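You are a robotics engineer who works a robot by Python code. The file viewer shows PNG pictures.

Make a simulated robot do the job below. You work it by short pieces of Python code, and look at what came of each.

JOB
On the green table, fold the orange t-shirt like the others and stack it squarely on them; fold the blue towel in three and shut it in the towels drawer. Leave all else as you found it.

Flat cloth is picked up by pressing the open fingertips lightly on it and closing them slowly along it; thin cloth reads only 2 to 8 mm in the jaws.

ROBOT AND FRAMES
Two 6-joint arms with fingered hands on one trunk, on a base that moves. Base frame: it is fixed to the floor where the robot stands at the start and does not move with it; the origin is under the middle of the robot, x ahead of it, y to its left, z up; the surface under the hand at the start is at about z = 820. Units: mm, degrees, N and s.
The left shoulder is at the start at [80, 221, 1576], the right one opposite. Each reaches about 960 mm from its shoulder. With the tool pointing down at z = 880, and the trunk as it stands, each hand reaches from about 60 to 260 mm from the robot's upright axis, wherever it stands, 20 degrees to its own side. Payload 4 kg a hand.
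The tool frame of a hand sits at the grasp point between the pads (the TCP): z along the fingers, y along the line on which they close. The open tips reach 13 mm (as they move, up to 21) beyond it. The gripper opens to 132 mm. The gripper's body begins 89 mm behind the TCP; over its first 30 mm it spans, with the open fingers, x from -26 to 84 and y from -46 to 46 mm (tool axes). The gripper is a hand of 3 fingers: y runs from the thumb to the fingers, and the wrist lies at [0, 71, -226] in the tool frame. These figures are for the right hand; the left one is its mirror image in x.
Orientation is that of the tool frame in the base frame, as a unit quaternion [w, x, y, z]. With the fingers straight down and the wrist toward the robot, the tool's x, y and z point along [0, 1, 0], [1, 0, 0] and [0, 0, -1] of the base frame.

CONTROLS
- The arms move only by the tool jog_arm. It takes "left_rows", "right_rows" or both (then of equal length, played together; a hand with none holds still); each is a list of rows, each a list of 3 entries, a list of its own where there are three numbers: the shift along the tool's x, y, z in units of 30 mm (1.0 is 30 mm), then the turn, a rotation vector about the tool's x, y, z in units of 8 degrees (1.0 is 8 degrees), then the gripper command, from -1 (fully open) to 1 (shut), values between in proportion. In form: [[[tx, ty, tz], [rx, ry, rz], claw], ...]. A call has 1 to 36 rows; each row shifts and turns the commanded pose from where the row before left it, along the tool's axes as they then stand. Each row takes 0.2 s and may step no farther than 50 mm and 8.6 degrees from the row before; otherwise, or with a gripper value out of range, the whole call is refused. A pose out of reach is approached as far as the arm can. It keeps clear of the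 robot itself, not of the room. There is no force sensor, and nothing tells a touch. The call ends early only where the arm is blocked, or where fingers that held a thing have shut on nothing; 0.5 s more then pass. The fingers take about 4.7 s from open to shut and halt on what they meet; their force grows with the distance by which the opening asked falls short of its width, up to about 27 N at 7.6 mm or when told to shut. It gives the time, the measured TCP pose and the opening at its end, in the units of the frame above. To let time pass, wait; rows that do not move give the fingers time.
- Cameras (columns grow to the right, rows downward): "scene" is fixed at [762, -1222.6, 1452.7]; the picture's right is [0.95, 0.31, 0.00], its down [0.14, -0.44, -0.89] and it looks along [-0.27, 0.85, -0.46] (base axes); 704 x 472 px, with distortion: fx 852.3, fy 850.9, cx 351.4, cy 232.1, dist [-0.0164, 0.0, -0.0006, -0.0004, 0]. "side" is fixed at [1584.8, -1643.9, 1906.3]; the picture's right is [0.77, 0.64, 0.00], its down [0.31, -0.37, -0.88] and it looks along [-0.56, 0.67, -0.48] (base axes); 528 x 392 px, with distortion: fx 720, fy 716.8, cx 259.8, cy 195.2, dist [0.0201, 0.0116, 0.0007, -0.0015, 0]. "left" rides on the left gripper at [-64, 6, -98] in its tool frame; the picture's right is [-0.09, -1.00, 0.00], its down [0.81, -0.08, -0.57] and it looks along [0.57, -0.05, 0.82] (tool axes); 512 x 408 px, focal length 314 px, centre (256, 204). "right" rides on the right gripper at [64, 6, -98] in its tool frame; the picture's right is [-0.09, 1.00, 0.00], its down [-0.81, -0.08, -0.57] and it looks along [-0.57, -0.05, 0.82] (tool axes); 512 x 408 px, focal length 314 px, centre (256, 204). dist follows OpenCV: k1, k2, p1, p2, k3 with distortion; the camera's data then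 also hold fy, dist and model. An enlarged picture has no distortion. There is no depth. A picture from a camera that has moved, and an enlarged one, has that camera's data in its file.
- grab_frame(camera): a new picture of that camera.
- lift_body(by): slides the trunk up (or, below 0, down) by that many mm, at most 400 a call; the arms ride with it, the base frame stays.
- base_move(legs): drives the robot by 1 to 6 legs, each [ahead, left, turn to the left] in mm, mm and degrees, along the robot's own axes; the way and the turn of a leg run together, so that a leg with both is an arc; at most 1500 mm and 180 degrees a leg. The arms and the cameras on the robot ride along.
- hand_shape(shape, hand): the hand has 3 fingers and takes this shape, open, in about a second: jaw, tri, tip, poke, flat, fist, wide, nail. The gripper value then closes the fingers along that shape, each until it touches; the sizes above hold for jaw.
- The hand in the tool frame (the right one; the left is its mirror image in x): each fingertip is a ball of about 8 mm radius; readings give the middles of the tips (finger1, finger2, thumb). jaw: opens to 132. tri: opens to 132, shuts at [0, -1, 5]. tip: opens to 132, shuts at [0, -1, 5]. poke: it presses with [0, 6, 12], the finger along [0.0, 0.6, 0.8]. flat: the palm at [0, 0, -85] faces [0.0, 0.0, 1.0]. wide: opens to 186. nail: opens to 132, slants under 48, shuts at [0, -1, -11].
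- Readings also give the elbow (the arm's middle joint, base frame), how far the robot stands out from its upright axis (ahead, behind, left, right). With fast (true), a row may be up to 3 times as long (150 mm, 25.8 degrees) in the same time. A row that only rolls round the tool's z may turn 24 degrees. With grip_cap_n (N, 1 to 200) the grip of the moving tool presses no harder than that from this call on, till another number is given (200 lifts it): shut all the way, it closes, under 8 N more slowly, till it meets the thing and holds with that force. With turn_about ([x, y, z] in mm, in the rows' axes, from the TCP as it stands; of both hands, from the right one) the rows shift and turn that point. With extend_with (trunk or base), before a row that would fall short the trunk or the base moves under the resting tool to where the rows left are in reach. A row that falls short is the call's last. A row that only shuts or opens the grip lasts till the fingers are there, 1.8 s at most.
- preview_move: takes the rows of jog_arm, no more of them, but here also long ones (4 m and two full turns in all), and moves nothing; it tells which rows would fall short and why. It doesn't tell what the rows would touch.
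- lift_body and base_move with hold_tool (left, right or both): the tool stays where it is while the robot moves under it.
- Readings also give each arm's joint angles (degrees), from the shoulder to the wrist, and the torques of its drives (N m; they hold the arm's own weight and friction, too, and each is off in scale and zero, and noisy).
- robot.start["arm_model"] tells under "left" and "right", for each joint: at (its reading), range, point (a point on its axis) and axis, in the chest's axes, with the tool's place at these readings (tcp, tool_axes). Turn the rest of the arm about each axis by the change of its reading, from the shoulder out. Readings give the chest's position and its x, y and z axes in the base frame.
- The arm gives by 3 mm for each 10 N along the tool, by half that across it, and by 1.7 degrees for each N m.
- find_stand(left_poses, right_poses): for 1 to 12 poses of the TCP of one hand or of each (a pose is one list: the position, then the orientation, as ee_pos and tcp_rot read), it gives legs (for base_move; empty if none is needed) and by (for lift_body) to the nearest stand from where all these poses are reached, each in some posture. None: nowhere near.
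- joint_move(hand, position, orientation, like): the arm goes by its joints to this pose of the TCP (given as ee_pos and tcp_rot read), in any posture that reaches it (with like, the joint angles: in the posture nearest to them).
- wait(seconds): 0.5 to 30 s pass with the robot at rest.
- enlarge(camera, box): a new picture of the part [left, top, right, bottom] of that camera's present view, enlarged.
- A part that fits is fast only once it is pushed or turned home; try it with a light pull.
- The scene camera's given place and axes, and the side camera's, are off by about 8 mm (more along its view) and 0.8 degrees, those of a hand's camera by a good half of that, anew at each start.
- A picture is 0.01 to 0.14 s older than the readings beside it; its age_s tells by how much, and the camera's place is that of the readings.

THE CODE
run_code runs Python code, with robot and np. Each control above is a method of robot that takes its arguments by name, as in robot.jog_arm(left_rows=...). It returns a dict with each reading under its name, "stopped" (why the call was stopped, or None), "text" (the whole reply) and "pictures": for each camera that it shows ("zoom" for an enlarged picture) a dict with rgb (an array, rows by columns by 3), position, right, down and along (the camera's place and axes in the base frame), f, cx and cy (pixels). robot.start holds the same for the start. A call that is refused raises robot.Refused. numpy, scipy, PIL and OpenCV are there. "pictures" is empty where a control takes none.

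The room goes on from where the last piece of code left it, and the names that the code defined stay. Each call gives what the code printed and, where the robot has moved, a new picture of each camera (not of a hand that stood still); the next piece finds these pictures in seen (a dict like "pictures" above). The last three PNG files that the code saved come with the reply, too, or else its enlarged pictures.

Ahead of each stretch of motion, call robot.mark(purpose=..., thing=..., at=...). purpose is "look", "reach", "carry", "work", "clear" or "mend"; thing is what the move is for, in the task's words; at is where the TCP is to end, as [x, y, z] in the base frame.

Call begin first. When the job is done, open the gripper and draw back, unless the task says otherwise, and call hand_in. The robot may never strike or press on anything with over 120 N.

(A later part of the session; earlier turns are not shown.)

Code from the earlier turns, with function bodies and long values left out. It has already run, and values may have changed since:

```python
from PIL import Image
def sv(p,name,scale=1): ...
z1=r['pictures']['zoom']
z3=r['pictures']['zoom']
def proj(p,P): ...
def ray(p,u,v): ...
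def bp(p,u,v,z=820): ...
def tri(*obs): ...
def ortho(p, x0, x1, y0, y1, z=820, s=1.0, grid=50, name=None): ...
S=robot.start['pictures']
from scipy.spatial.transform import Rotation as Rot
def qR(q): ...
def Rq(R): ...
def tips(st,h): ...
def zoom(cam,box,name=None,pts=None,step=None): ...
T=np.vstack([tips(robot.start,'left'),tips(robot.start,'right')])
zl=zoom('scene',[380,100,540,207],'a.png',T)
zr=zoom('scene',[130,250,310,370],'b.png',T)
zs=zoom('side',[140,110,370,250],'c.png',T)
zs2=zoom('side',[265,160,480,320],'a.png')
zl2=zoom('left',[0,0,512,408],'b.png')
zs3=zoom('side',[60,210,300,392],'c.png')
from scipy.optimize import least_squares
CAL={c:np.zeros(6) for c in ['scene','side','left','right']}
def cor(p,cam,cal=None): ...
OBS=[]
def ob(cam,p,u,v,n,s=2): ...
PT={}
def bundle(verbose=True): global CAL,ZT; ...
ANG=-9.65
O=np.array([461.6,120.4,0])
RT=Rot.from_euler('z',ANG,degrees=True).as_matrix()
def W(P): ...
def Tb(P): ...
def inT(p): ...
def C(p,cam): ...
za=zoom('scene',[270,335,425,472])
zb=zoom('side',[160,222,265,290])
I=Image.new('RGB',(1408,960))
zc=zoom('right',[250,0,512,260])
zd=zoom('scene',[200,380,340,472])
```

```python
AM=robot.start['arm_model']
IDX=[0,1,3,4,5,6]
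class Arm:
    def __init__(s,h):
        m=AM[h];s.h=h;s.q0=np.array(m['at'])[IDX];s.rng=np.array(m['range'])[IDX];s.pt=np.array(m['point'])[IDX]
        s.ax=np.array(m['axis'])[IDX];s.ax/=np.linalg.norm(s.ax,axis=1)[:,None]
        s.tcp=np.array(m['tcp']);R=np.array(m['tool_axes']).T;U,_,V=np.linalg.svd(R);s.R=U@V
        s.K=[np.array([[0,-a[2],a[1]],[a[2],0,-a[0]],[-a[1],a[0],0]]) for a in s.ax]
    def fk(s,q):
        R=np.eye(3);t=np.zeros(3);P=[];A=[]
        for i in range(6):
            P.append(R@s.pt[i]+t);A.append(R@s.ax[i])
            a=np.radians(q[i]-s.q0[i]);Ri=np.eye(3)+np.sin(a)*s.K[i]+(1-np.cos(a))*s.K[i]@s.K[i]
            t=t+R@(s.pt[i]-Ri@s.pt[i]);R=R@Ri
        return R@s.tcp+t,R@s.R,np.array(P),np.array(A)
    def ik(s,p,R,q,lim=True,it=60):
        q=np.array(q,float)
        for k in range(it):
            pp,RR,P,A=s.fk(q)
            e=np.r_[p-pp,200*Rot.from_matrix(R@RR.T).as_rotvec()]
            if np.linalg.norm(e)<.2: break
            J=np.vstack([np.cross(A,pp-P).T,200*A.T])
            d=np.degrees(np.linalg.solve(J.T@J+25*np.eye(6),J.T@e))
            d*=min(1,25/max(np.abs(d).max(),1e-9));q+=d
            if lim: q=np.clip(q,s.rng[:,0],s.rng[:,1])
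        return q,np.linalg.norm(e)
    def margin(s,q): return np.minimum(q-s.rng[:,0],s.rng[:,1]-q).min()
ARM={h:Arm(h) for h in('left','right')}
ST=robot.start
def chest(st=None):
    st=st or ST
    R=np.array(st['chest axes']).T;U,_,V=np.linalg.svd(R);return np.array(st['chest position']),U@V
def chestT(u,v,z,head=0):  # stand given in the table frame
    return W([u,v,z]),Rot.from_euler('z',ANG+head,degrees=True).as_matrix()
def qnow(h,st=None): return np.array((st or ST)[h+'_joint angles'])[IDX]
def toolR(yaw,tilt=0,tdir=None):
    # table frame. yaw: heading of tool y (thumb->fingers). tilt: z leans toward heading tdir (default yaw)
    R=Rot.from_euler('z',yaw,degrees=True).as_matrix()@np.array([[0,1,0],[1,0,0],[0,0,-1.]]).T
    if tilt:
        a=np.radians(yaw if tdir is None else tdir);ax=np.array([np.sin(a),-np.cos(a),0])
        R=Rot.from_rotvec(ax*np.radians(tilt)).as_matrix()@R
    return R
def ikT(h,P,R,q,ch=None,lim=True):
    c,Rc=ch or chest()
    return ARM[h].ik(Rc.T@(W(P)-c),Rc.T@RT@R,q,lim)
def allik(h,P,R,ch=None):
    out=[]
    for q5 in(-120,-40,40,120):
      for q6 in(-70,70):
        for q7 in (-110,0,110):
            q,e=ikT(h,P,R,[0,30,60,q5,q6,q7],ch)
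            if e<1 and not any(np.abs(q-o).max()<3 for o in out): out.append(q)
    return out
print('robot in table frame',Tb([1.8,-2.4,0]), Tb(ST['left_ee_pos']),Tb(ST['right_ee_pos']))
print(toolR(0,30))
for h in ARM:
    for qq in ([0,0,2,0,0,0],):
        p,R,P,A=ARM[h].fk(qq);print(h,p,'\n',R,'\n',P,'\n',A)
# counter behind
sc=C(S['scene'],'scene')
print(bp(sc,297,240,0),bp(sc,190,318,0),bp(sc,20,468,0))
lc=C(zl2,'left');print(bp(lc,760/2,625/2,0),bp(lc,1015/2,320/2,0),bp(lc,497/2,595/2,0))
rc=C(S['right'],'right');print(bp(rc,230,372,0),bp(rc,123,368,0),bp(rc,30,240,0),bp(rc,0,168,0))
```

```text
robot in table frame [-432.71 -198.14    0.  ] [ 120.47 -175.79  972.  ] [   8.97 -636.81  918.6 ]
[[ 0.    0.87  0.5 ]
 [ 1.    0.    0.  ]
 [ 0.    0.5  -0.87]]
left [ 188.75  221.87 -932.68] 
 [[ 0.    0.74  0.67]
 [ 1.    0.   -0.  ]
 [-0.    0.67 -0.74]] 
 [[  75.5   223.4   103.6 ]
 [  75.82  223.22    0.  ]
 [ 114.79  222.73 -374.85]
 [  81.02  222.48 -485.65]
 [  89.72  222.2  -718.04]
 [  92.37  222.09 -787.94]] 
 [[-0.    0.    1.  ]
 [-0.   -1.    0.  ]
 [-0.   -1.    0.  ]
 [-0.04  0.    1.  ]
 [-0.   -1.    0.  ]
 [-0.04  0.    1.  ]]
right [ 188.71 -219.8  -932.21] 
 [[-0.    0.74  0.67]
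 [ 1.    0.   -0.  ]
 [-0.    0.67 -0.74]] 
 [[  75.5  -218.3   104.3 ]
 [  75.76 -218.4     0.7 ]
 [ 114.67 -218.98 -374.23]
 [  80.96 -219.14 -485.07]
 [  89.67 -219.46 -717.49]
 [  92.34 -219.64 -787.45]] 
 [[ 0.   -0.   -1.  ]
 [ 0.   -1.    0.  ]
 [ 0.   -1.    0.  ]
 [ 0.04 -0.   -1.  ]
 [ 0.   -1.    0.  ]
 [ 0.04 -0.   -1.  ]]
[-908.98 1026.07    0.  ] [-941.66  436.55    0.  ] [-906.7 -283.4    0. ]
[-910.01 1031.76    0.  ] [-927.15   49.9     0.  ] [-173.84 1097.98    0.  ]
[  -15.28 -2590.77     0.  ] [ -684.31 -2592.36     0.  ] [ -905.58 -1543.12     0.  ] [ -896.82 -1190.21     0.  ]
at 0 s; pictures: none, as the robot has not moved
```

```python
import itertools,time
def segd(a,b,c,d):
    s=np.linspace(0,1,9)[:,None];X=a+s*(b-a);e=d-c;t=np.clip((X-c)@e/max(e@e,1e-9),0,1)[:,None]
    return np.linalg.norm(X-(c+t*e),axis=1).min()
def caps(h,q,ch):
    p,R,P,A=ARM[h].fk(q);c,Rc=ch;f=lambda x:Tb(c+Rc@x);sx=1 if h=='right' else -1
    return [(f(P[1]),f(P[2]),58),(f(P[2]),f(P[4]),52),(f(P[4]),f(p+R@[0,20,-150]),52),(f(p+R@[0,0,-130]),f(p+R@[0,0,-115]),48),(f(p+R@[sx*64,6,-98]),f(p+R@[sx*60,6,-125]),22),(f(p+R@[0,0,-90]),f(p+R@[0,0,-10]),30)]
def clear(ql,qr,ch):
    L=caps('left',ql,ch);Rr=caps('right',qr,ch)
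    return min(segd(a,b,c,d)-r1-r2 for a,b,r1 in L for c,d,r2 in Rr)
def track(h,poses,ch,q=None):
    if q is None:
        sols=allik(h,*poses[0],ch);sols=[s for s in sols if s[4]<0] or sols
        if not sols: return None
        q=min(sols,key=lambda s:abs(s[3]))
    Q=[]
    for P,R in poses:
        q,e=ikT(h,P,R,q,ch)
        if e>1: return None
        Q.append(q)
    return np.array(Q)
def foldposes(u,v0,vf,yaw,tilt_end,n=5):
    out=[];r=v0-vf
    for a in np.linspace(0,np.pi,n):
        out.append((np.array([u,vf+r*np.cos(a),838+abs(r)*np.sin(a)*.9]),toolR(yaw,tilt_end*a/np.pi,90*np.sign(r))))
    return out
def fast_track(h,poses,ch):
    for q0 in ([0,40,50,60,-70,0],[0,40,50,-60,-70,0]):
        for q7 in (-100,100):
            q,e=ikT(h,*poses[0],q0[:5]+[q7],ch)
            if e<1:
                Q=track(h,poses,ch,q)
                if Q is not None: return Q
    return None
t=time.time();res=[]
for bu,bv,hd,z in itertools.product([-330],[-200,-310,-420],[-25,0,25],[1300,1400]):
    ch=chestT(bu,bv,z,hd)
    for far in('left','right'):
        near='left' if far=='right' else 'right'
        F={y:fast_track(far,foldposes(370,-95,-223,y,35),ch) for y in(90,-90)}
        if all(f is None for f in F.values()): continue
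        N={y:fast_track(near,foldposes(60,-165,-223,y,35),ch) for y in(90,-90)}
        for yf,yn in itertools.product(F,N):
            if F[yf] is None or N[yn] is None: continue
            Q={far:F[yf],near:N[yn]}
            cl=min(clear(a,b,ch) for a,b in zip(Q['left'],Q['right']))
            mg=min(ARM[h].margin(q) for h in Q for q in Q[h])
            res.append((round(cl),round(mg),bu,bv,hd,z,far,yf,yn))
print(time.time()-t)
for r in sorted(res,reverse=True)[:40]: print(r)
```

```text
3.850900650024414
(42, 13, -330, -310, 25, 1400, 'right', -90, 90)
(34, 1, -330, -200, -25, 1300, 'left', 90, -90)
(16, 1, -330, -200, 0, 1300, 'right', -90, 90)
(7, 7, -330, -310, -25, 1400, 'left', 90, -90)
(-5, 11, -330, -200, 25, 1400, 'right', -90, 90)
(-26, 5, -330, -200, 25, 1300, 'right', -90, 90)
(-26, 2, -330, -420, 0, 1300, 'left', 90, -90)
(-33, 2, -330, -420, -25, 1400, 'left', 90, -90)
at 0 s; pictures: none, as the robot has not moved
```

```python
def multi_track(h,poses,ch):
    out=[]
    for q0 in ([0,40,50,60,-70],[0,40,50,-60,-70],[0,20,90,0,50],[0,20,90,90,60],[0,20,90,-90,60]):
        for q7 in (-100,100):
            q,e=ikT(h,*poses[0],q0+[q7],ch)
            if e<1 and not any(np.abs(q-o[0]).max()<3 for o in out):
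                Q=track(h,poses,ch,q)
                if Q is not None: out.append(Q)
    return out
def search(farp,nearp,stands,top=14):
    res=[]
    for bu,bv,hd,z in stands:
        ch=chestT(bu,bv,z,hd)
        for far in('left','right'):
            near='left' if far=='right' else 'right'
            F={y:fast_track(far,foldposes(*farp,y,35),ch) for y in(90,-90)}
            if all(f is None for f in F.values()): continue
            N={y:fast_track(near,foldposes(*nearp,y,35),ch) for y in(90,-90)}
            for yf,yn in itertools.product(F,N):
                if F[yf] is None or N[yn] is None: continue
                Q={far:F[yf],near:N[yn]}
                cl=min(clear(a,b,ch) for a,b in zip(Q['left'],Q['right']))
                mg=min(ARM[h].margin(q) for h in Q for q in Q[h])
                res.append((round(cl),round(mg),bu,bv,hd,z,far,yf,yn))
    for r in sorted(res,key=lambda r:-min(r[0],5*r[1]))[:top]: print(r)
    return res
stands=list(itertools.product([-280,-220],[-230,-310,-390],[-20,0,20],[1350,1420,1490]))
r1=search((370,-95,-223),(60,-165,-223),stands,30)
```

```text
(86, 14, -220, -230, -20, 1490, 'left', 90, -90)
(61, 25, -220, -310, 20, 1490, 'right', -90, 90)
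(55, 11, -280, -230, -20, 1420, 'left', 90, -90)
(101, 10, -220, -390, 20, 1420, 'right', -90, 90)
(47, 15, -280, -310, 20, 1420, 'right', -90, 90)
(48, 9, -220, -230, -20, 1420, 'left', 90, -90)
(45, 16, -220, -390, 0, 1490, 'left', 90, -90)
(41, 14, -220, -310, -20, 1490, 'left', 90, -90)
(41, 16, -220, -310, 20, 1420, 'right', -90, 90)
(36, 11, -220, -310, 0, 1420, 'left', 90, -90)
(56, 7, -220, -230, 0, 1350, 'left', 90, -90)
(73, 6, -220, -310, 0, 1350, 'right', -90, 90)
(26, 7, -280, -230, 0, 1350, 'right', -90, 90)
(26, 19, -220, -230, 0, 1420, 'right', -90, 90)
(23, 13, -280, -390, -20, 1490, 'left', 90, -90)
(21, 7, -220, -230, 0, 1350, 'right', -90, 90)
(47, 4, -280, -310, 20, 1350, 'right', -90, 90)
(20, 16, -220, -230, 20, 1490, 'right', -90, 90)
(43, 4, -220, -310, 20, 1350, 'right', -90, 90)
(30, 3, -280, -230, -20, 1350, 'left', 90, -90)
(12, 8, -280, -310, -20, 1420, 'left', 90, -90)
(8, 2, -220, -310, 0, 1350, 'left', 90, -90)
(2, 15, -280, -230, 20, 1420, 'right', -90, 90)
(1, 6, -220, -390, 20, 1350, 'left', 90, -90)
(0, 9, -220, -390, -20, 1490, 'left', 90, -90)
(0, 6, -220, -390, 0, 1420, 'left', 90, -90)
(-4, 4, -220, -310, -20, 1420, 'left', 90, -90)
(-6, 9, -280, -230, 20, 1350, 'right', -90, 90)
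(-15, 3, -280, -390, 0, 1350, 'left', 90, -90)
(-17, 8, -220, -230, 20, 1350, 'right', -90, 90)
at 0 s; pictures: none, as the robot has not moved
```

```python
from scipy.spatial.transform import Slerp
from scipy.interpolate import CubicSpline,PchipInterpolator
def meas(h,st=None):
    st=st or ST
    return Tb(st[h+'_ee_pos']),RT.T@qR(st[h+'_tcp_rot'])
CMD={h:[*meas(h),132.] for h in ARM}
def sync(hs=('left','right')):
    for h in hs: CMD[h][0],CMD[h][1]=meas(h)
def claw(w): return float(np.clip(1-2*w/132,-1,1))
def torows(h,poses):
    P,R,w=CMD[h];rows=[]
    for P2,R2,w2 in poses:
        rows.append([(R.T@(np.asarray(P2)-P)/30).tolist(),(np.degrees(Rot.from_matrix(R.T@R2).as_rotvec())/8).tolist(),claw(w2)])
        P,R=np.asarray(P2,float),R2
    return rows
def path(h,wps,n=None,step=35,rot=7,ease=True,start=None):
    # smooth path through waypoints (P,R,w); returns n poses
    s0=start or CMD[h];K=[(np.asarray(s0[0],float),s0[1],s0[2])]
    for P,R,w in wps: K.append((np.asarray(P,float),K[-1][1] if R is None else R,K[-1][2] if w is None else w))
    d=[max(np.linalg.norm(b[0]-a[0])/step,np.degrees(Rot.from_matrix(a[1].T@b[1]).magnitude())/rot,1e-3) for a,b in zip(K,K[1:])]
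    t=np.r_[0,np.cumsum(d)]
    if n is None: n=int(np.ceil(t[-1]*1.05))+(2 if ease else 0)
    if ease and n>3:
        v=np.minimum(1,np.minimum(np.arange(1,n+1),np.arange(n,0,-1))/2.2)
    else: v=np.ones(n)
    s=np.minimum(np.cumsum(v)/v.sum()*t[-1],t[-1])
    Pp=PchipInterpolator(t,np.array([k[0] for k in K]))(s);Rr=Slerp(t,Rot.from_matrix([k[1] for k in K]))(s).as_matrix();w=np.interp(s,t,[k[2] for k in K])
    return [(a,b,c) for a,b,c in zip(Pp,Rr,w)]
def check(L=None,R=None,ch=None,q0=None,verbose=True):
    ch=ch or chest();Q={};n=len(L or R);ok=True
    for h,ps in(('left',L),('right',R)):
        q=qnow(h) if q0 is None else q0[h];qs=[q];emax=0
        for i in range(n):
            if ps:
                q,e=ikT(h,ps[i][0],ps[i][1],q,ch);emax=max(emax,e)
            qs.append(q)
        Q[h]=np.array(qs)
        if ps and verbose: print(h,'n',n,'err %.1f'%emax,'margin %.0f'%min(ARM[h].margin(x) for x in qs[1:]),'max dq',np.abs(np.diff(Q[h],axis=0)).max(0).round(0),'end',q.round(0))
    cl=[clear(a,b,ch) for a,b in zip(Q['left'],Q['right'])]
    if verbose: print('clear %.0f at row %d'%(min(cl),np.argmin(cl)))
    return {h:Q[h][-1] for h in Q}
def prev(L=None,R=None):
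    kw={}
    if L: kw['left_rows']=torows('left',L[:36])
    if R: kw['right_rows']=torows('right',R[:36])
    print(robot.preview_move(**kw)['text'])
LOG=[]
def report(hs=('left','right')):
    for h in hs:
        P,R=meas(h);print(h,'at',P.round(1),'off',(P-CMD[h][0]).round(1),'rot off %.1f'%np.degrees(Rot.from_matrix(R.T@CMD[h][1]).magnitude()),'w',ST[h+'_grip_width'],'q',qnow(h).round(0),'tipz',Tb(tips(ST,h))[:,2].round(1))
def go(L=None,R=None,quiet=False,**kw):
    global ST
    n=len(L or R)
    for i in range(0,n,36):
        a=dict(kw)
        if L: a['left_rows']=torows('left',L[i:i+36])
        if R: a['right_rows']=torows('right',R[i:i+36])
        ST=robot.jog_arm(**a);LOG.append({k:v for k,v in ST.items() if k!='pictures'})
        for h,ps in(('left',L),('right',R)):
            if ps: e=ps[min(i+36,n)-1];CMD[h]=[np.asarray(e[0],float),e[1],e[2]]
        if ST['stopped']: print('STOPPED',ST['stopped']);print(ST['text']);break
    if not quiet: report([h for h,ps in(('left',L),('right',R)) if ps])
    return not ST['stopped']
def mark(purpose,thing,P): robot.mark(purpose=purpose,thing=thing,at=[float(x) for x in W(P).round(0)])
def grab(cam): return robot.grab_frame(camera=cam)['pictures'][cam]
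for P,Rr in [([-110,-560,960],toolR(-50,40,0)),([-90,-560,960],toolR(-60,40,0)),([-70,-560,980],toolR(-60,50,0)),([-50,-560,980],toolR(-70,60,0))]:
    Rp=path('right',[(P,Rr,100)]);check(R=Rp)
    print('cam',(np.array(P)+Rr@[64,6,-98]).round(),(Rr@[-.57,-.05,.82]).round(2))
```

```text
right n 13 err 14.5 margin 0 max dq [4. 3. 5. 5. 1. 3.] end [  75.  -22.  110.   23. -110.  -22.]
clear 237 at row 13
cam [-132. -523. 1069.] [ 0.17 -0.33 -0.93]
right n 14 err 21.9 margin 0 max dq [3. 3. 4. 5. 2. 3.] end [  73.  -20.  107.   30. -110.  -11.]
clear 243 at row 14
cam [-108. -533. 1073.] [ 0.13 -0.24 -0.96]
right n 15 err 17.5 margin 0 max dq [3. 3. 4. 5. 2. 3.] end [  76.  -21.  107.   37. -108.  -17.]
clear 239 at row 15
cam [-108. -533. 1088.] [ 0.29 -0.24 -0.92]
right n 17 err 15.9 margin 0 max dq [3. 2. 3. 5. 2. 2.] end [  79.  -19.  100.   49. -105.  -18.]
clear 240 at row 17
cam [-104. -544. 1083.] [ 0.43 -0.15 -0.89]
at 0 s; pictures: none, as the robot has not moved
```

```python
def fkT(h,q,ch=None):
    c,Rc=ch or chest();p,R,_,_=ARM[h].fk(q);return Tb(c+Rc@p),RT.T@Rc@R
def jpath(h,P,R,w=None,n=None,qe=None,via=None,ch=None,step=38,rot=7.5,start=None,q0=None):
    s0=start or CMD[h];q0=qnow(h) if q0 is None else q0
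    q0,_=ikT(h,s0[0],s0[1],q0,ch,lim=False)
    if qe is None:
        sols=allik(h,P,R,ch);qe=min(sols,key=lambda s:np.abs(s-q0).sum())
    else: qe,e=ikT(h,P,R,qe,ch)
    qs=[q0]+(via or [])+[qe];tt=np.linspace(0,1,len(qs));f=PchipInterpolator(tt,np.array(qs))
    ss=np.linspace(0,1,61);F=[fkT(h,f(s),ch) for s in ss]
    d=np.r_[0,np.cumsum([max(np.linalg.norm(b[0]-a[0])/step,np.degrees(Rot.from_matrix(a[1].T@b[1]).magnitude())/rot) for a,b in zip(F,F[1:])])]
    if n is None: n=int(np.ceil(d[-1]))+2
    v=np.minimum(1,np.minimum(np.arange(1,n+1),np.arange(n,0,-1))/2.2);s=np.interp(np.cumsum(v)/v.sum()*d[-1],d,ss)
    w=s0[2] if w is None else w
    out=[(*fkT(h,f(x),ch),s0[2]+(w-s0[2])*(i+1)/n) for i,x in enumerate(s)]
    out[-1]=(np.asarray(P,float),R,w)
    return out
for P,Rr in [([-80,-560,960],toolR(-60,50,0)),([-50,-580,960],toolR(-60,55,0)),([-40,-520,950],toolR(-70,60,0))]:
    print([q.round() for q in allik('right',P,Rr)])
    Rp=jpath('right',P,Rr,100);check(R=Rp)
    print('cam',(np.array(P)+Rr@[64,6,-98]).round(),(Rr@[-.57,-.05,.82]).round(2)); print(np.array([p[0] for p in Rp]).round()[::2].tolist())
prev(R=Rp)
```

```text
[array([  78.,  -21.,  104.,   36., -106.,  -20.]), array([  78.,  -21.,  104., -144.,  106.,  159.])]
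right n 14 err 0.2 margin 1 max dq [3. 3. 3. 5. 1. 2.] end [  78.  -21.  104.   36. -106.  -20.]
clear 237 at row 14
cam [-118. -533. 1068.] [ 0.29 -0.24 -0.92]
[[2.0, -635.0, 914.0], [-24.0, -624.0, 900.0], [-45.0, -609.0, 894.0], [-60.0, -595.0, 898.0], [-70.0, -581.0, 909.0], [-76.0, -570.0, 928.0], [-79.0, -561.0, 953.0]]
[array([  76.,  -17.,   98.,   40., -103.,  -22.]), array([  76.,  -17.,   98., -140.,  103.,  158.])]
right n 14 err 0.2 margin 1 max dq [3. 2. 2. 5. 1. 2.] end [  76.  -17.   98.   40. -103.  -22.]
clear 249 at row 14
cam [ -97. -553. 1064.] [ 0.37 -0.24 -0.9 ]
[[3.0, -634.0, 914.0], [-17.0, -622.0, 899.0], [-31.0, -609.0, 894.0], [-39.0, -597.0, 897.0], [-44.0, -587.0, 909.0], [-47.0, -582.0, 929.0], [-49.0, -580.0, 953.0]]
[array([ 72., -23.,  96.,  51., -97., -18.]), array([  72.,  -23.,   96., -129.,   97.,  162.])]
right n 15 err 0.2 margin 1 max dq [3. 3. 2. 6. 1. 2.] end [ 72. -23.  96.  51. -97. -18.]
clear 237 at row 15
cam [ -94. -504. 1053.] [ 0.43 -0.15 -0.89]
[[3.0, -631.0, 912.0], [-17.0, -607.0, 890.0], [-30.0, -582.0, 879.0], [-37.0, -559.0, 880.0], [-39.0, -541.0, 890.0], [-39.0, -529.0, 907.0], [-39.0, -522.0, 931.0], [-40.0, -520.0, 950.0]]
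every row is in reach
right fingertips at the last pose, as now bent (base frame): [[345.0, -453.0, 980.0], [333.0, -459.0, 960.0], [337.0, -314.0, 926.0]]
at 0 s; pictures: scene, side
```

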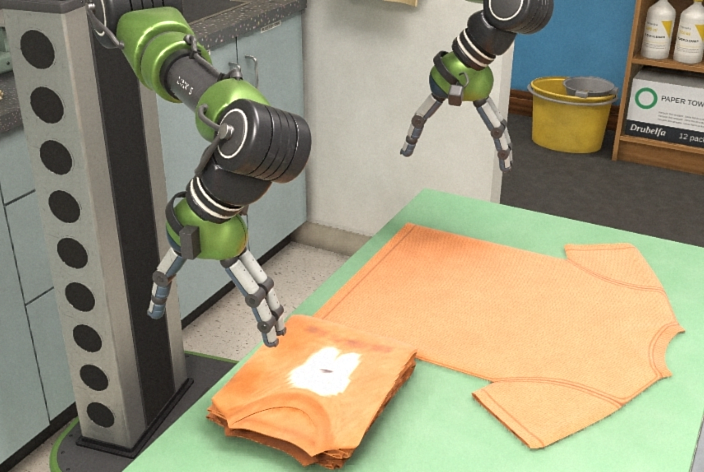

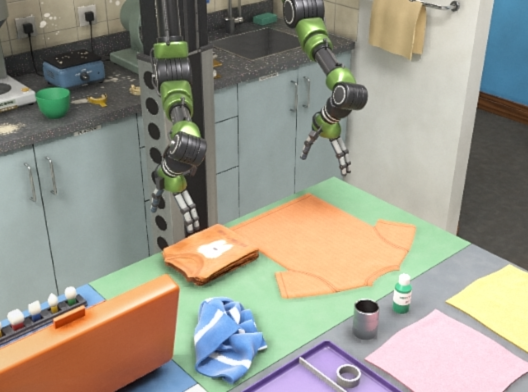

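```python
P=[-125,-560,1010];Rr=toolR(-55,50,0)
Rp=jpath('right',P,Rr,90);check(R=Rp)
print(np.array([p[0] for p in Rp]).round()[::2].tolist())
print([round((p[0]+p[1]@[0,74,13])[2]) for p in Rp])
mark('look','room under the green table and its drawers',P)
go(R=Rp)
print(ST['right_fingertips'],ST['chest position'])
```

```text
Traceback (most recent call last):
  File "code12", line 3, in <module>
    Rp=jpath('right',P,Rr,90);check(R=Rp)
  File "code11", line 8, in jpath
    sols=allik(h,P,R,ch);qe=min(sols,key=lambda s:np.abs(s-q0).sum())
                            ~~~^^^^^^^^^^^^^^^^^^^^^^^^^^^^^^^^^^^^^^
ValueError: min() iterable argument is empty
at 0 s; pictures: none, as the robot has not moved
```

```python
for P,y,t in itertools.product([[-100,-520,1000],[-100,-600,1000],[-70,-560,1000]],[-50,-70,-90],[50,65]):
    Rr=toolR(y,t,0);s=[q.round() for q in allik('right',P,Rr) if q[4]<0]
    print(P,y,t,s,'cam',(np.array(P)+Rr@[64,6,-98]).round(),(Rr@[-.57,-.05,.82]).round(2))
```

```text
[-100, -520, 1000] -50 50 [array([  76.,  -29.,  117.,   31., -107.,  -26.])] cam [-141. -483. 1104.] [ 0.33 -0.33 -0.89]
[-100, -520, 1000] -50 65 [array([  89.,  -30.,  110.,   39., -105.,  -45.])] cam [-166. -483. 1089.] [ 0.55 -0.33 -0.77]
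[-100, -520, 1000] -70 50 [array([  81.,  -28.,  114.,   42., -112.,  -12.])] cam [-135. -504. 1111.] [ 0.27 -0.15 -0.95]
[-100, -520, 1000] -70 65 [array([  92.,  -27.,  105.,   47., -114.,  -30.])] cam [-163. -504. 1098.] [ 0.51 -0.15 -0.85]
[-100, -520, 1000] -90 50 [array([  86.,  -27.,  110.,   53., -115.,    3.])] cam [-134. -526. 1112.] [ 0.26  0.05 -0.96]
[-100, -520, 1000] -90 65 [] cam [-162. -526. 1099.] [ 0.5   0.05 -0.86]
[-100, -600, 1000] -50 50 [array([  83.,  -18.,  110.,   29., -114.,  -30.])] cam [-141. -563. 1104.] [ 0.33 -0.33 -0.89]
[-100, -600, 1000] -50 65 [array([  92.,  -18.,  102.,   38., -110.,  -45.])] cam [-166. -563. 1089.] [ 0.55 -0.33 -0.77]
[-100, -600, 1000] -70 50 [] cam [-135. -584. 1111.] [ 0.27 -0.15 -0.95]
[-100, -600, 1000] -70 65 [] cam [-163. -584. 1098.] [ 0.51 -0.15 -0.85]
[-100, -600, 1000] -90 50 [] cam [-134. -606. 1112.] [ 0.26  0.05 -0.96]
[-100, -600, 1000] -90 65 [] cam [-162. -606. 1099.] [ 0.5   0.05 -0.86]
[-70, -560, 1000] -50 50 [array([  73.,  -22.,  112.,   32., -108.,  -22.])] cam [-111. -523. 1104.] [ 0.33 -0.33 -0.89]
[-70, -560, 1000] -50 65 [array([  83.,  -23.,  106.,   41., -104.,  -38.])] cam [-136. -523. 1089.] [ 0.55 -0.33 -0.77]
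[-70, -560, 1000] -70 50 [array([  78.,  -21.,  109.,   44., -112.,   -7.])] cam [-105. -544. 1111.] [ 0.27 -0.15 -0.95]
[-70, -560, 1000] -70 65 [array([  86.,  -21.,  101.,   51., -111.,  -24.])] cam [-133. -544. 1098.] [ 0.51 -0.15 -0.85]
[-70, -560, 1000] -90 50 [array([  81.,  -20.,  106.,   55., -113.,    9.])] cam [-104. -566. 1112.] [ 0.26  0.05 -0.96]
[-70, -560, 1000] -90 65 [array([  89.,  -20.,   96.,   62., -114.,   -8.])] cam [-132. -566. 1099.] [ 0.5   0.05 -0.86]
at 0 s; pictures: none, as the robot has not moved
```

```python
P=[-100,-510,1000];Rr=toolR(-60,55,0)
Rp=jpath('right',P,Rr,90);check(R=Rp)
low=min((p[0]+p[1]@[0,74,13])[2] for p in Rp);print(low)
assert low>885
mark('look','room under the green table and its drawers',P)
go(R=Rp)
print(ST['right_fingertips'],ST['chest position'])
```

```text
right n 14 err 0.0 margin 1 max dq [3. 3. 3. 5. 0. 1.] end [  82.  -30.  114.   39. -108.  -25.]
clear 205 at row 14
896.3865365595832
right at [-100.9 -508.7 1000.3] off [-0.9  1.3  0.3] rot off 0.2 w 89.6 q [  83.  -31.  115.   38. -109.  -26.] tipz [1027.  1010.3  975.5]
[[11.8, 52.8, 5.5], [-12.5, 53.0, 4.8], [-0.5, -54.0, 4.1]] [3.1, -1.3, 1576.0]
at 4 s; pictures: scene, right, side
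```

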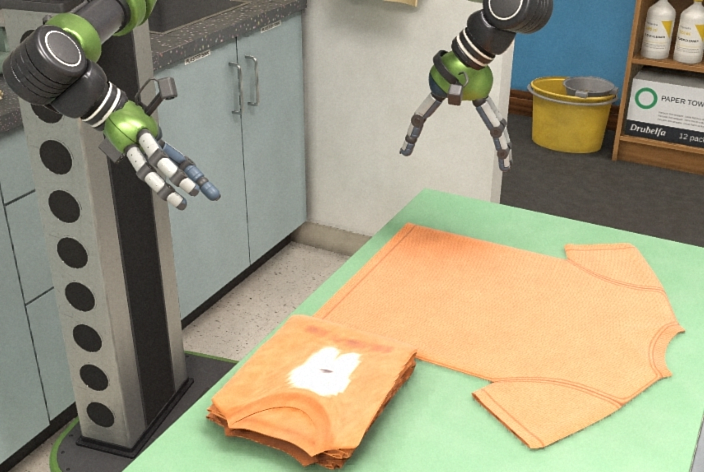

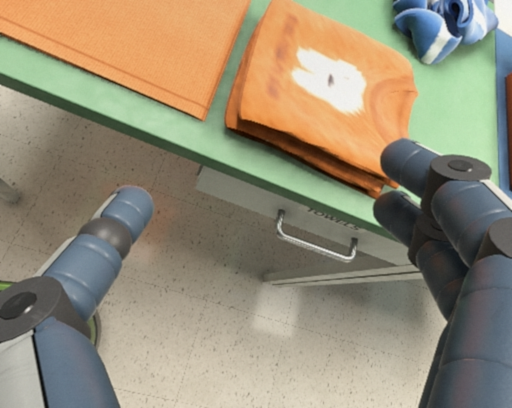

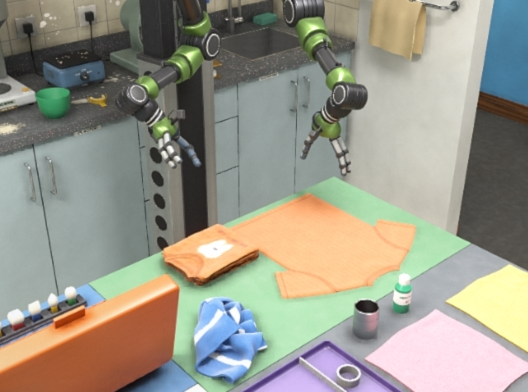

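```python
look1=seen['right'];rc=C(look1,'right')
sv(look1,'a.png',2.2)
zd=zoom('right',[180,140,440,330]);sv(zd,'b.png',2)
zt=zoom('right',[380,0,512,105]);sv(zt,'c.png',1.5)
print('legL',bp(rc,12,197,0),'legR',bp(rc,268,278,0))
for z in(100,150,200,250): print('base',z,bp(rc,100,330,z),bp(rc,5,283,z),bp(rc,97,350,z))
print('hemR',bp(rc,205,120,823),'stack',bp(rc,225,125,825),bp(rc,277,0,857))
r0=C(S['right'],'right')
print(tri((rc,279,233),(r0,224,50)),tri((rc,351,259),(r0,225,172)))
```

```text
legL [ 43.78 -21.78   0.  ] legR [  43.85 -890.25    0.  ]
base 100 [-244.94 -412.68  100.  ] [-190.03 -150.47  100.  ] [-293.32 -424.79  100.  ]
base 150 [-240.21 -415.94  150.  ] [-188.02 -166.72  150.  ] [-286.19 -427.45  150.  ]
base 200 [-235.48 -419.2   200.  ] [-186.01 -182.97  200.  ] [-279.06 -430.11  200.  ]
base 250 [-230.74 -422.46  250.  ] [-183.99 -199.22  250.  ] [-271.93 -432.77  250.  ]
hemR [  35.85 -478.21  823.  ] stack [  38.56 -499.08  825.  ] [ 201.34 -506.52  857.  ]
(array([ -22.05, -617.35,  733.  ]), [1.8, 1.8]) (array([ -19.53, -739.06,  722.67]), [1.3, 1.3])
at 4 s; pictures: a.png, b.png, c.png
```

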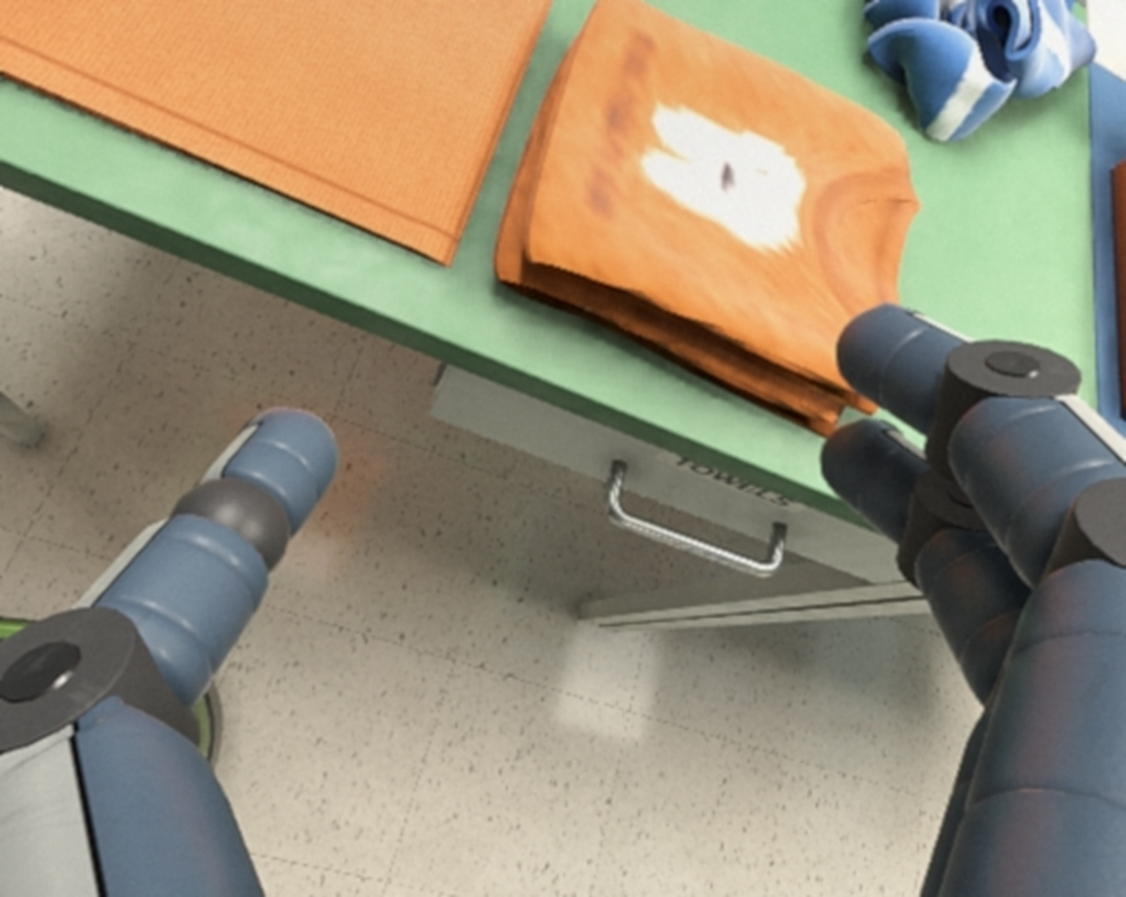

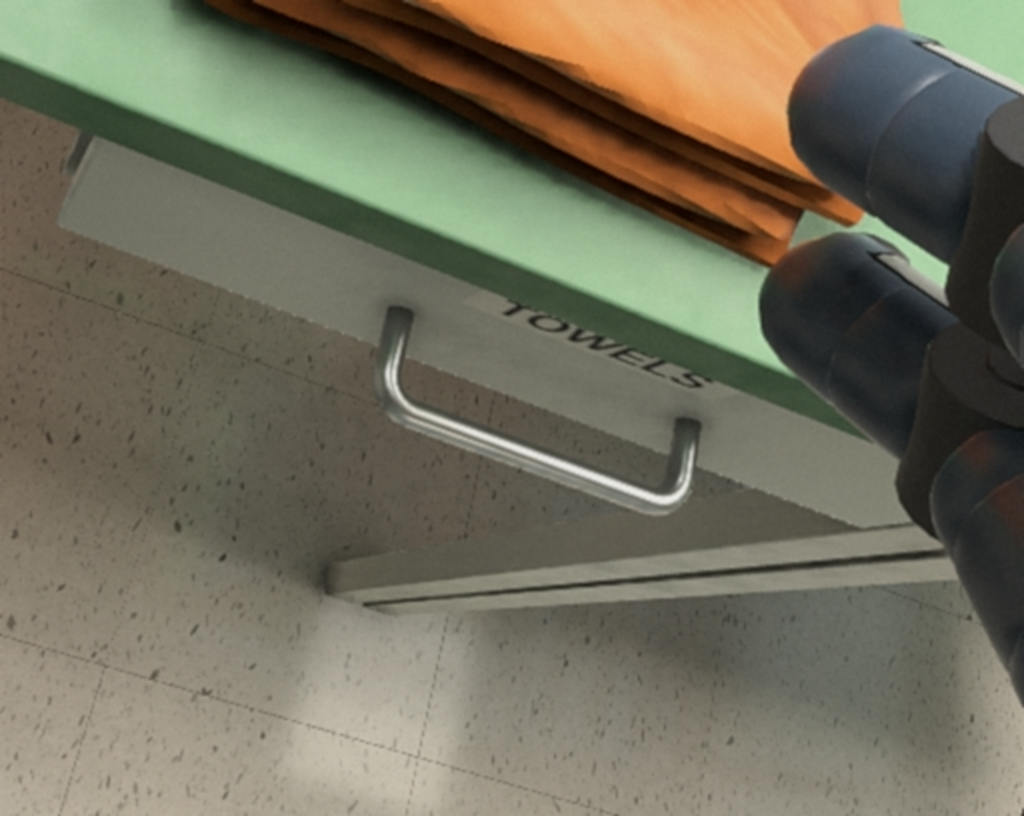

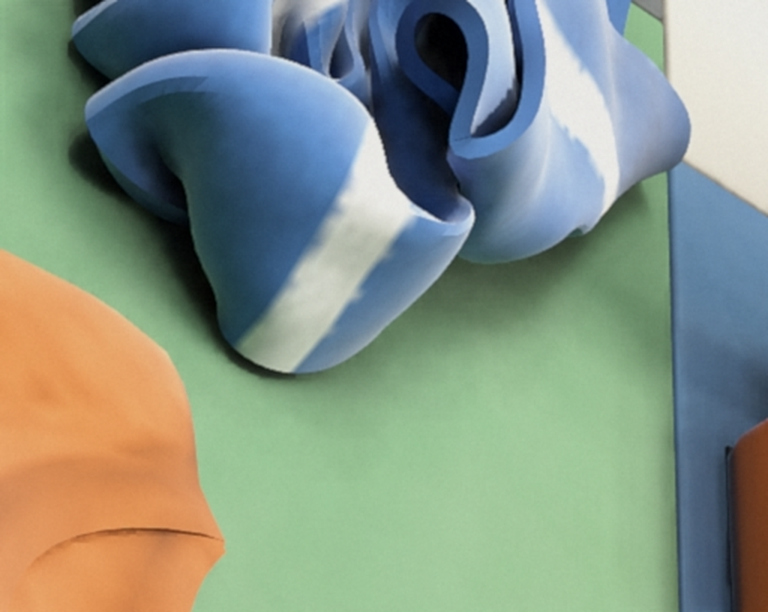

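```python
def base_ok(bu,bv,hd,m=25):
    Rb=Rot.from_euler('z',hd,degrees=True).as_matrix()[:2,:2]
    for leg in([20,-15],[20,-65],[20,-840],[20,-900],[20,-950]):
        d=(np.array(leg)-[bu,bv])@Rb
        if abs(d[0])<280+m and abs(d[1])<270+m: return False
    return True
res=[]
for bu,bv,hd,z in itertools.product([-260,-210],[-240,-280,-320,-360,-400],[-30,-20,-10,10,20,30],[1400,1450,1500]):
    if not base_ok(bu,bv,hd): continue
    ch=chestT(bu,bv,z,hd)
    far='right' if hd>0 else 'left';near='left' if far=='right' else 'right';Y={'left':90,'right':-90}
    cl=[];mg=[];el=[]
    for fp,npp in(((365,-90,-222),(60,-178,-222)),((365,-530,-398),(60,-442,-398))):
        F=fast_track(far,foldposes(*fp,Y[far],35),ch)
        N=fast_track(near,foldposes(*npp,Y[near],35),ch) if F is not None else None
        if N is None: break
        Q={far:F,near:N}
        cl.append(round(min(clear(a,b,ch) for a,b in zip(Q['left'],Q['right']))))
        mg.append(round(min(ARM[h].margin(q) for h in Q for q in Q[h])))
    if len(cl)==2: res.append((cl,mg,bu,bv,hd,z,far))
for r in sorted(res,key=lambda r:-min(min(r[0]),5*min(r[1])))[:20]: print(r)
```

```text
([113, 85], [21, 17], -210, -400, 30, 1500, 'right')
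([109, 84], [17, 17], -210, -360, 20, 1500, 'right')
([97, 73], [20, 16], -260, -360, 30, 1500, 'right')
([125, 80], [14, 13], -210, -400, 20, 1450, 'right')
([63, 86], [15, 26], -260, -280, -30, 1500, 'left')
([104, 64], [15, 12], -260, -400, 30, 1450, 'right')
([85, 58], [25, 15], -210, -360, 30, 1500, 'right')
([76, 56], [24, 15], -260, -280, 20, 1500, 'right')
([54, 78], [14, 24], -210, -360, -10, 1500, 'left')
([53, 87], [11, 20], -260, -280, -20, 1450, 'left')
([76, 52], [23, 14], -260, -320, 30, 1500, 'right')
([95, 54], [20, 10], -210, -360, 20, 1450, 'right')
([104, 58], [14, 10], -210, -400, 30, 1450, 'right')
([49, 73], [13, 24], -210, -320, -20, 1500, 'left')
([47, 65], [14, 22], -260, -360, -20, 1500, 'left')
([47, 72], [13, 24], -210, -280, -30, 1500, 'left')
([74, 46], [21, 11], -260, -280, 10, 1450, 'right')
([43, 67], [12, 22], -260, -320, -30, 1500, 'left')
([73, 43], [21, 10], -260, -320, 20, 1450, 'right')
([76, 41], [18, 9], -260, -360, 30, 1450, 'right')
at 4 s; pictures: none, as the robot has not moved
```

```python
def basenow():
    x,y,h=ST['robot x, y, heading'];p=Tb([x,y,0]);return p[0],p[1],h-ANG
def ride(fn,hold=(),**kw):
    global ST
    ST=fn(**kw)
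    if ST['stopped']: print('STOPPED',ST['stopped'],ST['text'])
    sync([h for h in ARM if h not in hold]);print('base',np.round(basenow(),1),'chest',ST['chest position']);report()
def leg_to(u,v,hd):
    u0,v0,h0=basenow();th=hd-h0
    d=Rot.from_euler('z',-(h0+th/2),degrees=True).apply([u-u0,v-v0,0])/np.sinc(th/360)
    return [float(d[0]),float(d[1]),float(th)]
lg=leg_to(-212,-378,22);print(lg)
mark('reach','orange t-shirt, left side and sleeve',[365,-85,836])
ride(robot.base_move,legs=[lg])
ride(robot.lift_body,by=-80)
```

```text
[163.19394066228767, -233.95493802818584, 12.15]
base [-211.1 -375.3   21.8] chest [189.8, -215.5, 1576.0]
left at [ 322.9 -240.5  972.9] off [0. 0. 0.] rot off 0.0 w 131.8 q [ -28.   49.   19.   18. -104.   27.] tipz [967.5 967.4 968.7]
right at [ 177.  -613.2 1000.8] off [0. 0. 0.] rot off 0.0 w 89.6 q [  83.  -31.  114.   38. -109.  -26.] tipz [1027.9 1011.1  975.8]
base [-211.1 -375.2   21.8] chest [190.4, -216.1, 1495.5]
left at [ 323.8 -241.   893. ] off [0. 0. 0.] rot off 0.0 w 131.8 q [ -28.   49.   19.   18. -104.   27.] tipz [887.6 887.5 888.8]
right at [ 177.9 -613.5  921.1] off [0. 0. 0.] rot off 0.0 w 89.6 q [  83.  -31.  115.   38. -109.  -26.] tipz [948.2 931.4 896.1]
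at 9 s; pictures: scene, right, left, side
```

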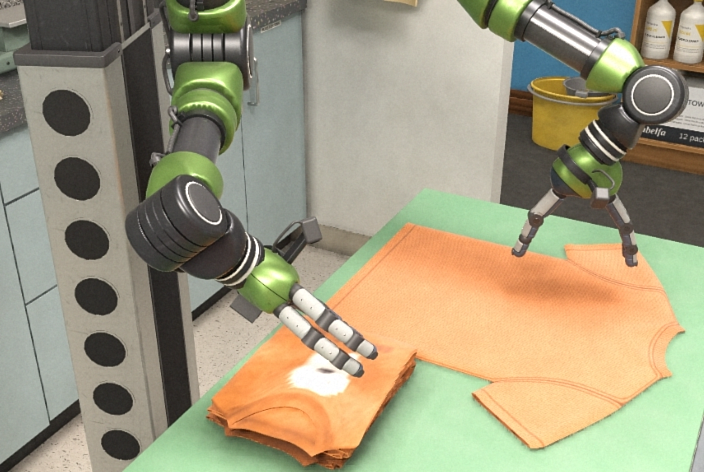

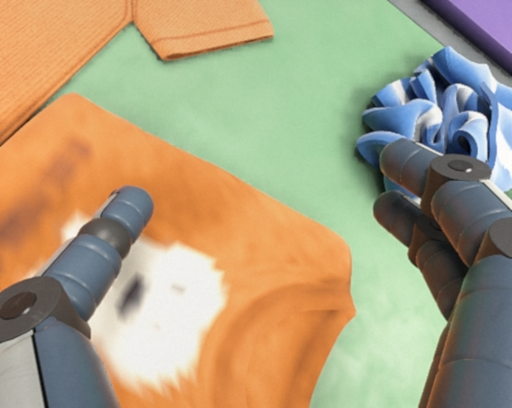

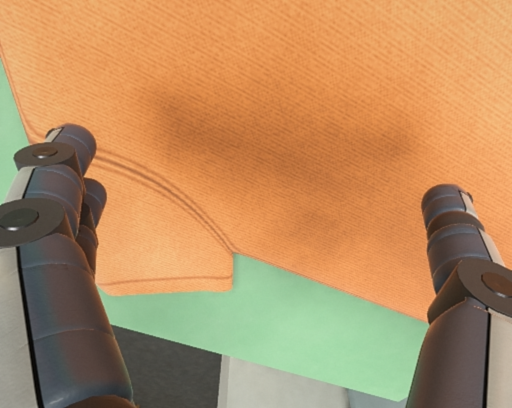

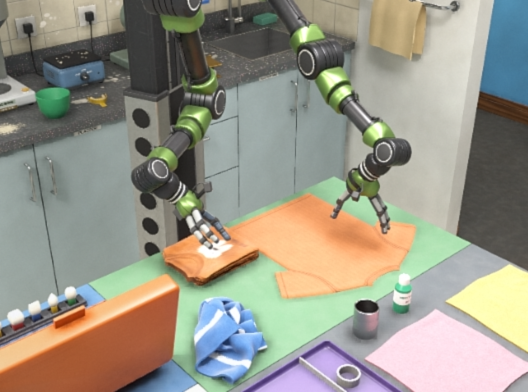

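```python
look2=dict(seen)
ob('left',seen['left'],234,252,'c_pitL',1);ob('left',seen['left'],232,290,'c_slL1',1);ob('left',seen['left'],402,401,'t_nl',1.5)
ob('right',seen['right'],162,60,'c_slR1',1);ob('right',seen['right'],274,37,'c_slR2',1);ob('right',seen['right'],131,294,'s_dot',2);ob('right',seen['right'],355,314,'s_nk2',1.5)
ob('right',look1,728/2.2,177/2.2,'s_dot',1);ob('right',look1,918/2.2,205/2.2,'s_nk2',1.5)
ob('scene',z3,358,331,'c_pitR',2);ob('side',zs2,117/2,543/2,'c_pitR',1);ob('right',seen['right'],132,22,'c_pitR',1)
bundle()
for n in PT: print(n,Tb(PT[n]).round(1))
gL=np.array([60,-170,850.]);gR=np.array([364,-84,850.])
L=jpath('left',gL+[0,0,15],toolR(90),34);R=jpath('right',gR+[0,0,15],toolR(-90),34)
n=max(len(L),len(R))
L=jpath('left',gL+[0,0,15],toolR(90),34,n=n);R=jpath('right',gR+[0,0,15],toolR(-90),34,n=n)
check(L,R)
print(np.array([p[0] for p in L]).round()[::2].tolist());print(np.array([p[0] for p in R]).round()[::2].tolist())
L=path('left',[([180,-180,900],toolR(58),80),(gL,toolR(90),34)],n=22);R=path('right',[([260,-480,950],toolR(-60,35,0),70),([350,-160,905],toolR(-85,5,0),40),(gR,toolR(-90),34)],n=22)
check(L,R)
```

```text
side c_hemL [2.1 0. ]
cost 18.942982565025414 ZT 820.4628237796327
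scene [ -2.26  -1.71 -12.03  -0.41  -0.1    0.16]
side [-0.79  0.62 -1.07 -0.24  0.8   0.42]
left [-3.1   1.1  -5.53 -0.15 -0.03 -0.1 ]
right [-0.83 -2.17 -4.5  -0.06 -0.46 -0.15]
c_hemL [469.3 -25.3 823.3]
c_nkL [ 894.8 -217.   823.4]
c_nkR [ 876.7 -322.5  823.2]
c_pitL [728.7 -68.6 822.5]
c_pitR [ 671.  -401.3  823.2]
c_slL1 [720.5 -30.  825. ]
c_slL2 [821.7   8.7 823.5]
c_slR1 [ 650.9 -432.7  824.2]
c_slR2 [ 729.5 -505.1  823.6]
s_c [ 578.9 -410.7  856.8]
s_dot [ 488.3 -482.2  856.2]
s_nk1 [ 420.8 -600.8  851.5]
s_nk2 [ 519.7 -614.1  850.6]
t_fl [981.7  25.  820.5]
t_nl [462.5 118.6 820.5]
t_nr [ 310.1 -763.6  820.4]
c_hemL [  32.  -142.4  823.3]
c_nkL [ 483.6 -260.   823.4]
c_nkR [ 483.4 -367.1  823.2]
c_pitL [ 295.  -141.5  822.5]
c_slL1 [ 280.4 -104.9  825. ]
c_slL2 [373.7 -49.8 823.5]
c_slR1 [ 279.4 -513.5  824.2]
c_slR2 [ 368.9 -571.8  823.6]
s_c [ 204.6 -503.9  856.8]
s_dot [ 127.3 -589.6  856.2]
s_nk1 [  80.7 -717.8  851.5]
s_nk2 [ 180.4 -714.3  850.6]
t_fl [528.7  -6.9 820.5]
t_nl [  1.2  -1.6 820.5]
t_nr [  -1.2 -896.9  820.4]
c_pitR [ 293.9 -479.2  823.2]
left n 23 err 0.2 margin 13 max dq [1. 3. 4. 1. 2. 3.] end [-13. -14. 105.  40. -96.  84.]
right n 23 err 0.0 margin 8 max dq [7. 5. 5. 0. 4. 9.] end [-21.  39.  34.  38. -50. 114.]
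clear 153 at row 23
[[321.0, -237.0, 889.0], [313.0, -224.0, 868.0], [299.0, -211.0, 850.0], [282.0, -199.0, 835.0], [260.0, -188.0, 825.0], [234.0, -179.0, 818.0], [206.0, -172.0, 816.0], [174.0, -167.0, 819.0], [141.0, -165.0, 827.0], [110.0, -165.0, 838.0], [80.0, -168.0, 853.0], [60.0, -170.0, 865.0]]
[[187.0, -620.0, 909.0], [238.0, -636.0, 865.0], [301.0, -629.0, 831.0], [361.0, -594.0, 811.0], [407.0, -539.0, 803.0], [437.0, -473.0, 803.0], [451.0, -402.0, 808.0], [452.0, -330.0, 816.0], [440.0, -259.0, 827.0], [419.0, -190.0, 840.0], [389.0, -126.0, 854.0], [364.0, -84.0, 865.0]]
left n 22 err 17.0 margin 0 max dq [ 1.  7. 13.  2.  5.  4.] end [-13. -14. 103.  40. -94.  82.]
right n 22 err 0.1 margin 9 max dq [13.  7. 15.  4.  7. 15.] end [-21.  42.  25.  41. -45. 109.]
clear 43 at row 14
at 9 s; pictures: none, as the robot has not moved
```

```python
def trackQ(h,ps,q=None,ch=None):
    q=qnow(h) if q is None else q;out=[]
    for P,R_,w in ps:
        q,e=ikT(h,P,R_,q,ch);out.append(np.r_[q,e])
    return np.array(out)
L=path('left',[([270,-215,890],toolR(40),105),([130,-175,880],toolR(75),60),(gL,toolR(90),34)],n=22)
R=path('right',[([265,-500,945],toolR(-52,38,0),72),([345,-220,915],toolR(-80,10,0),45),(gR,toolR(-90),34)],n=22)
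check(L,R);print(trackQ('left',L).round()[::3]);print(trackQ('right',R).round()[::3])
prev(L,R)
```

```text
left n 22 err 0.1 margin 1 max dq [ 1.  6. 12.  2.  5.  4.] end [-13. -14. 103.  40. -94.  82.]
right n 22 err 0.1 margin 9 max dq [13.  7. 14.  4.  7. 14.] end [-21.  42.  25.  41. -45. 109.]
clear 39 at row 14
[[ -28.   49.   20.   19. -104.   29.    0.]
 [ -26.   35.   46.   25. -112.   40.    0.]
 [ -24.   26.   61.   30. -114.   51.    0.]
 [ -22.   17.   73.   34. -113.   60.    0.]
 [ -19.    9.   84.   37. -111.   68.    0.]
 [ -17.    1.   93.   38. -107.   75.    0.]
 [ -15.   -8.  100.   39. -101.   80.    0.]
 [ -13.  -14.  103.   40.  -94.   82.    0.]]
[[  77.  -31.  116.   39. -106.  -19.    0.]
 [  40.  -30.  123.   36.  -90.   21.    0.]
 [  15.  -21.  121.   30.  -87.   54.    0.]
 [   1.  -10.  113.   29.  -85.   78.    0.]
 [  -7.    1.  100.   30.  -80.   96.    0.]
 [ -13.   12.   85.   32.  -73.  108.    0.]
 [ -18.   24.   62.   33.  -62.  115.    0.]
 [ -21.   42.   25.   41.  -45.  109.    0.]]
right hand would fall short: row 3, 4, 5, 6, 7, 8, 9, 10, 11, 12, 13, 14, 15, 16, 17, 18, 19, 20, 21, 22 (row 3: the arm would meet the robot's body; short by 28.0 mm and 4.0 degrees; the last pose is in reach with the trunk moved by -250.0 mm; with extend_with the robot looks for a place from which the rows are in reach)
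left fingertips at the last pose, as now bent (base frame): [[514.0, 14.0, 846.0], [491.0, 18.0, 846.0], [478.0, -130.0, 847.0]]
right fingertips at the last pose, as now bent (base frame): [[810.0, -78.0, 844.0], [786.0, -74.0, 844.0], [816.0, 29.0, 845.0]]
at 9 s; pictures: scene, side
```

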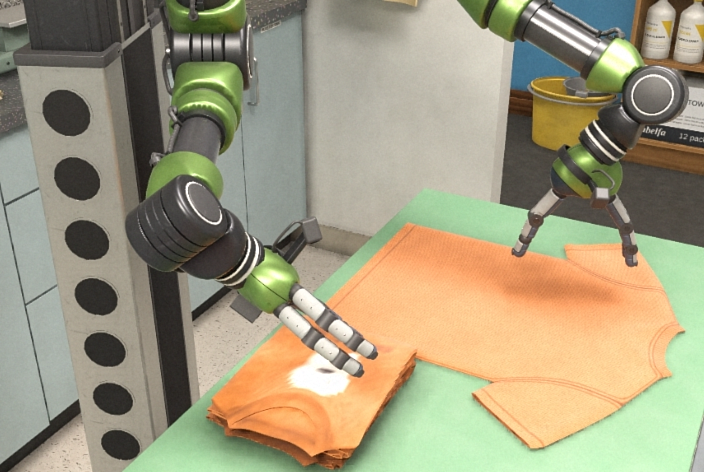

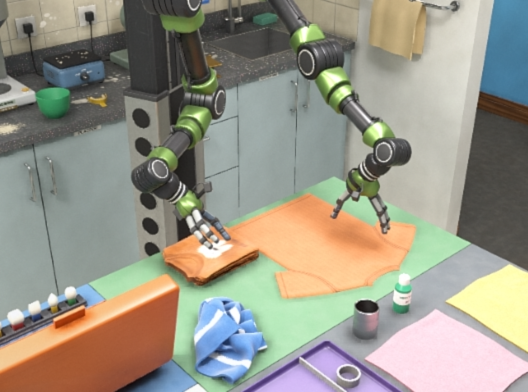

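```python
def arch(h,ps,hgt=30,start=None):
    z0=(start or CMD[h])[0][2];z1=ps[-1][0][2];n=len(ps);out=[]
    for i,(P,R_,w) in enumerate(ps):
        s=(i+1)/n;P=P.copy();P[2]=z0+(z1-z0)*s+hgt*np.sin(np.pi*s**1.3);out.append((P,R_,w))
    return out
n=24
L=arch('left',jpath('left',gL,toolR(90),34,n=n),10)
R=path('right',[([300,-610,935],toolR(-55,45,0),78),([385,-450,925],toolR(-68,25,0),60),([380,-200,895],toolR(-84,6,0),42),(gR,toolR(-90),34)],n=n)
check(L,R);print(trackQ('left',L).round()[::3]);print(trackQ('right',R).round()[::3])
prev(L,R)
```

```text
left n 24 err 0.1 margin 4 max dq [1. 4. 9. 1. 3. 3.] end [-13. -14. 103.  40. -94.  82.]
right n 24 err 0.2 margin 9 max dq [10.  6. 12.  3.  6. 11.] end [-21.  42.  25.  41. -45. 109.]
clear 100 at row 16
[[ -28.   48.   21.   19. -104.   29.    0.]
 [ -26.   37.   42.   22. -110.   39.    0.]
 [ -24.   29.   56.   26. -111.   48.    0.]
 [ -22.   21.   68.   29. -111.   56.    0.]
 [ -20.   13.   79.   32. -109.   64.    0.]
 [ -18.    4.   88.   34. -106.   71.    0.]
 [ -16.   -4.   96.   37. -102.   77.    0.]
 [ -14.  -11.  101.   39.  -97.   81.    0.]]
[[  77.  -30.  115.   40. -106.  -19.    0.]
 [  52.  -21.  115.   38.  -95.   12.    0.]
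 [  37.  -12.  110.   36.  -93.   37.    0.]
 [  19.   -3.  103.   35.  -89.   63.    0.]
 [   7.    3.   96.   35.  -84.   81.    0.]
 [  -3.   10.   86.   34.  -77.   97.    0.]
 [ -12.   20.   71.   34.  -69.  108.    0.]
 [ -19.   32.   47.   36.  -56.  113.    0.]]
every row is in reach
left fingertips at the last pose, as now bent (base frame): [[514.0, 14.0, 846.0], [491.0, 18.0, 846.0], [478.0, -130.0, 847.0]]
right fingertips at the last pose, as now bent (base frame): [[810.0, -78.0, 844.0], [786.0, -74.0, 844.0], [816.0, 29.0, 846.0]]
at 9 s; pictures: scene, side
```

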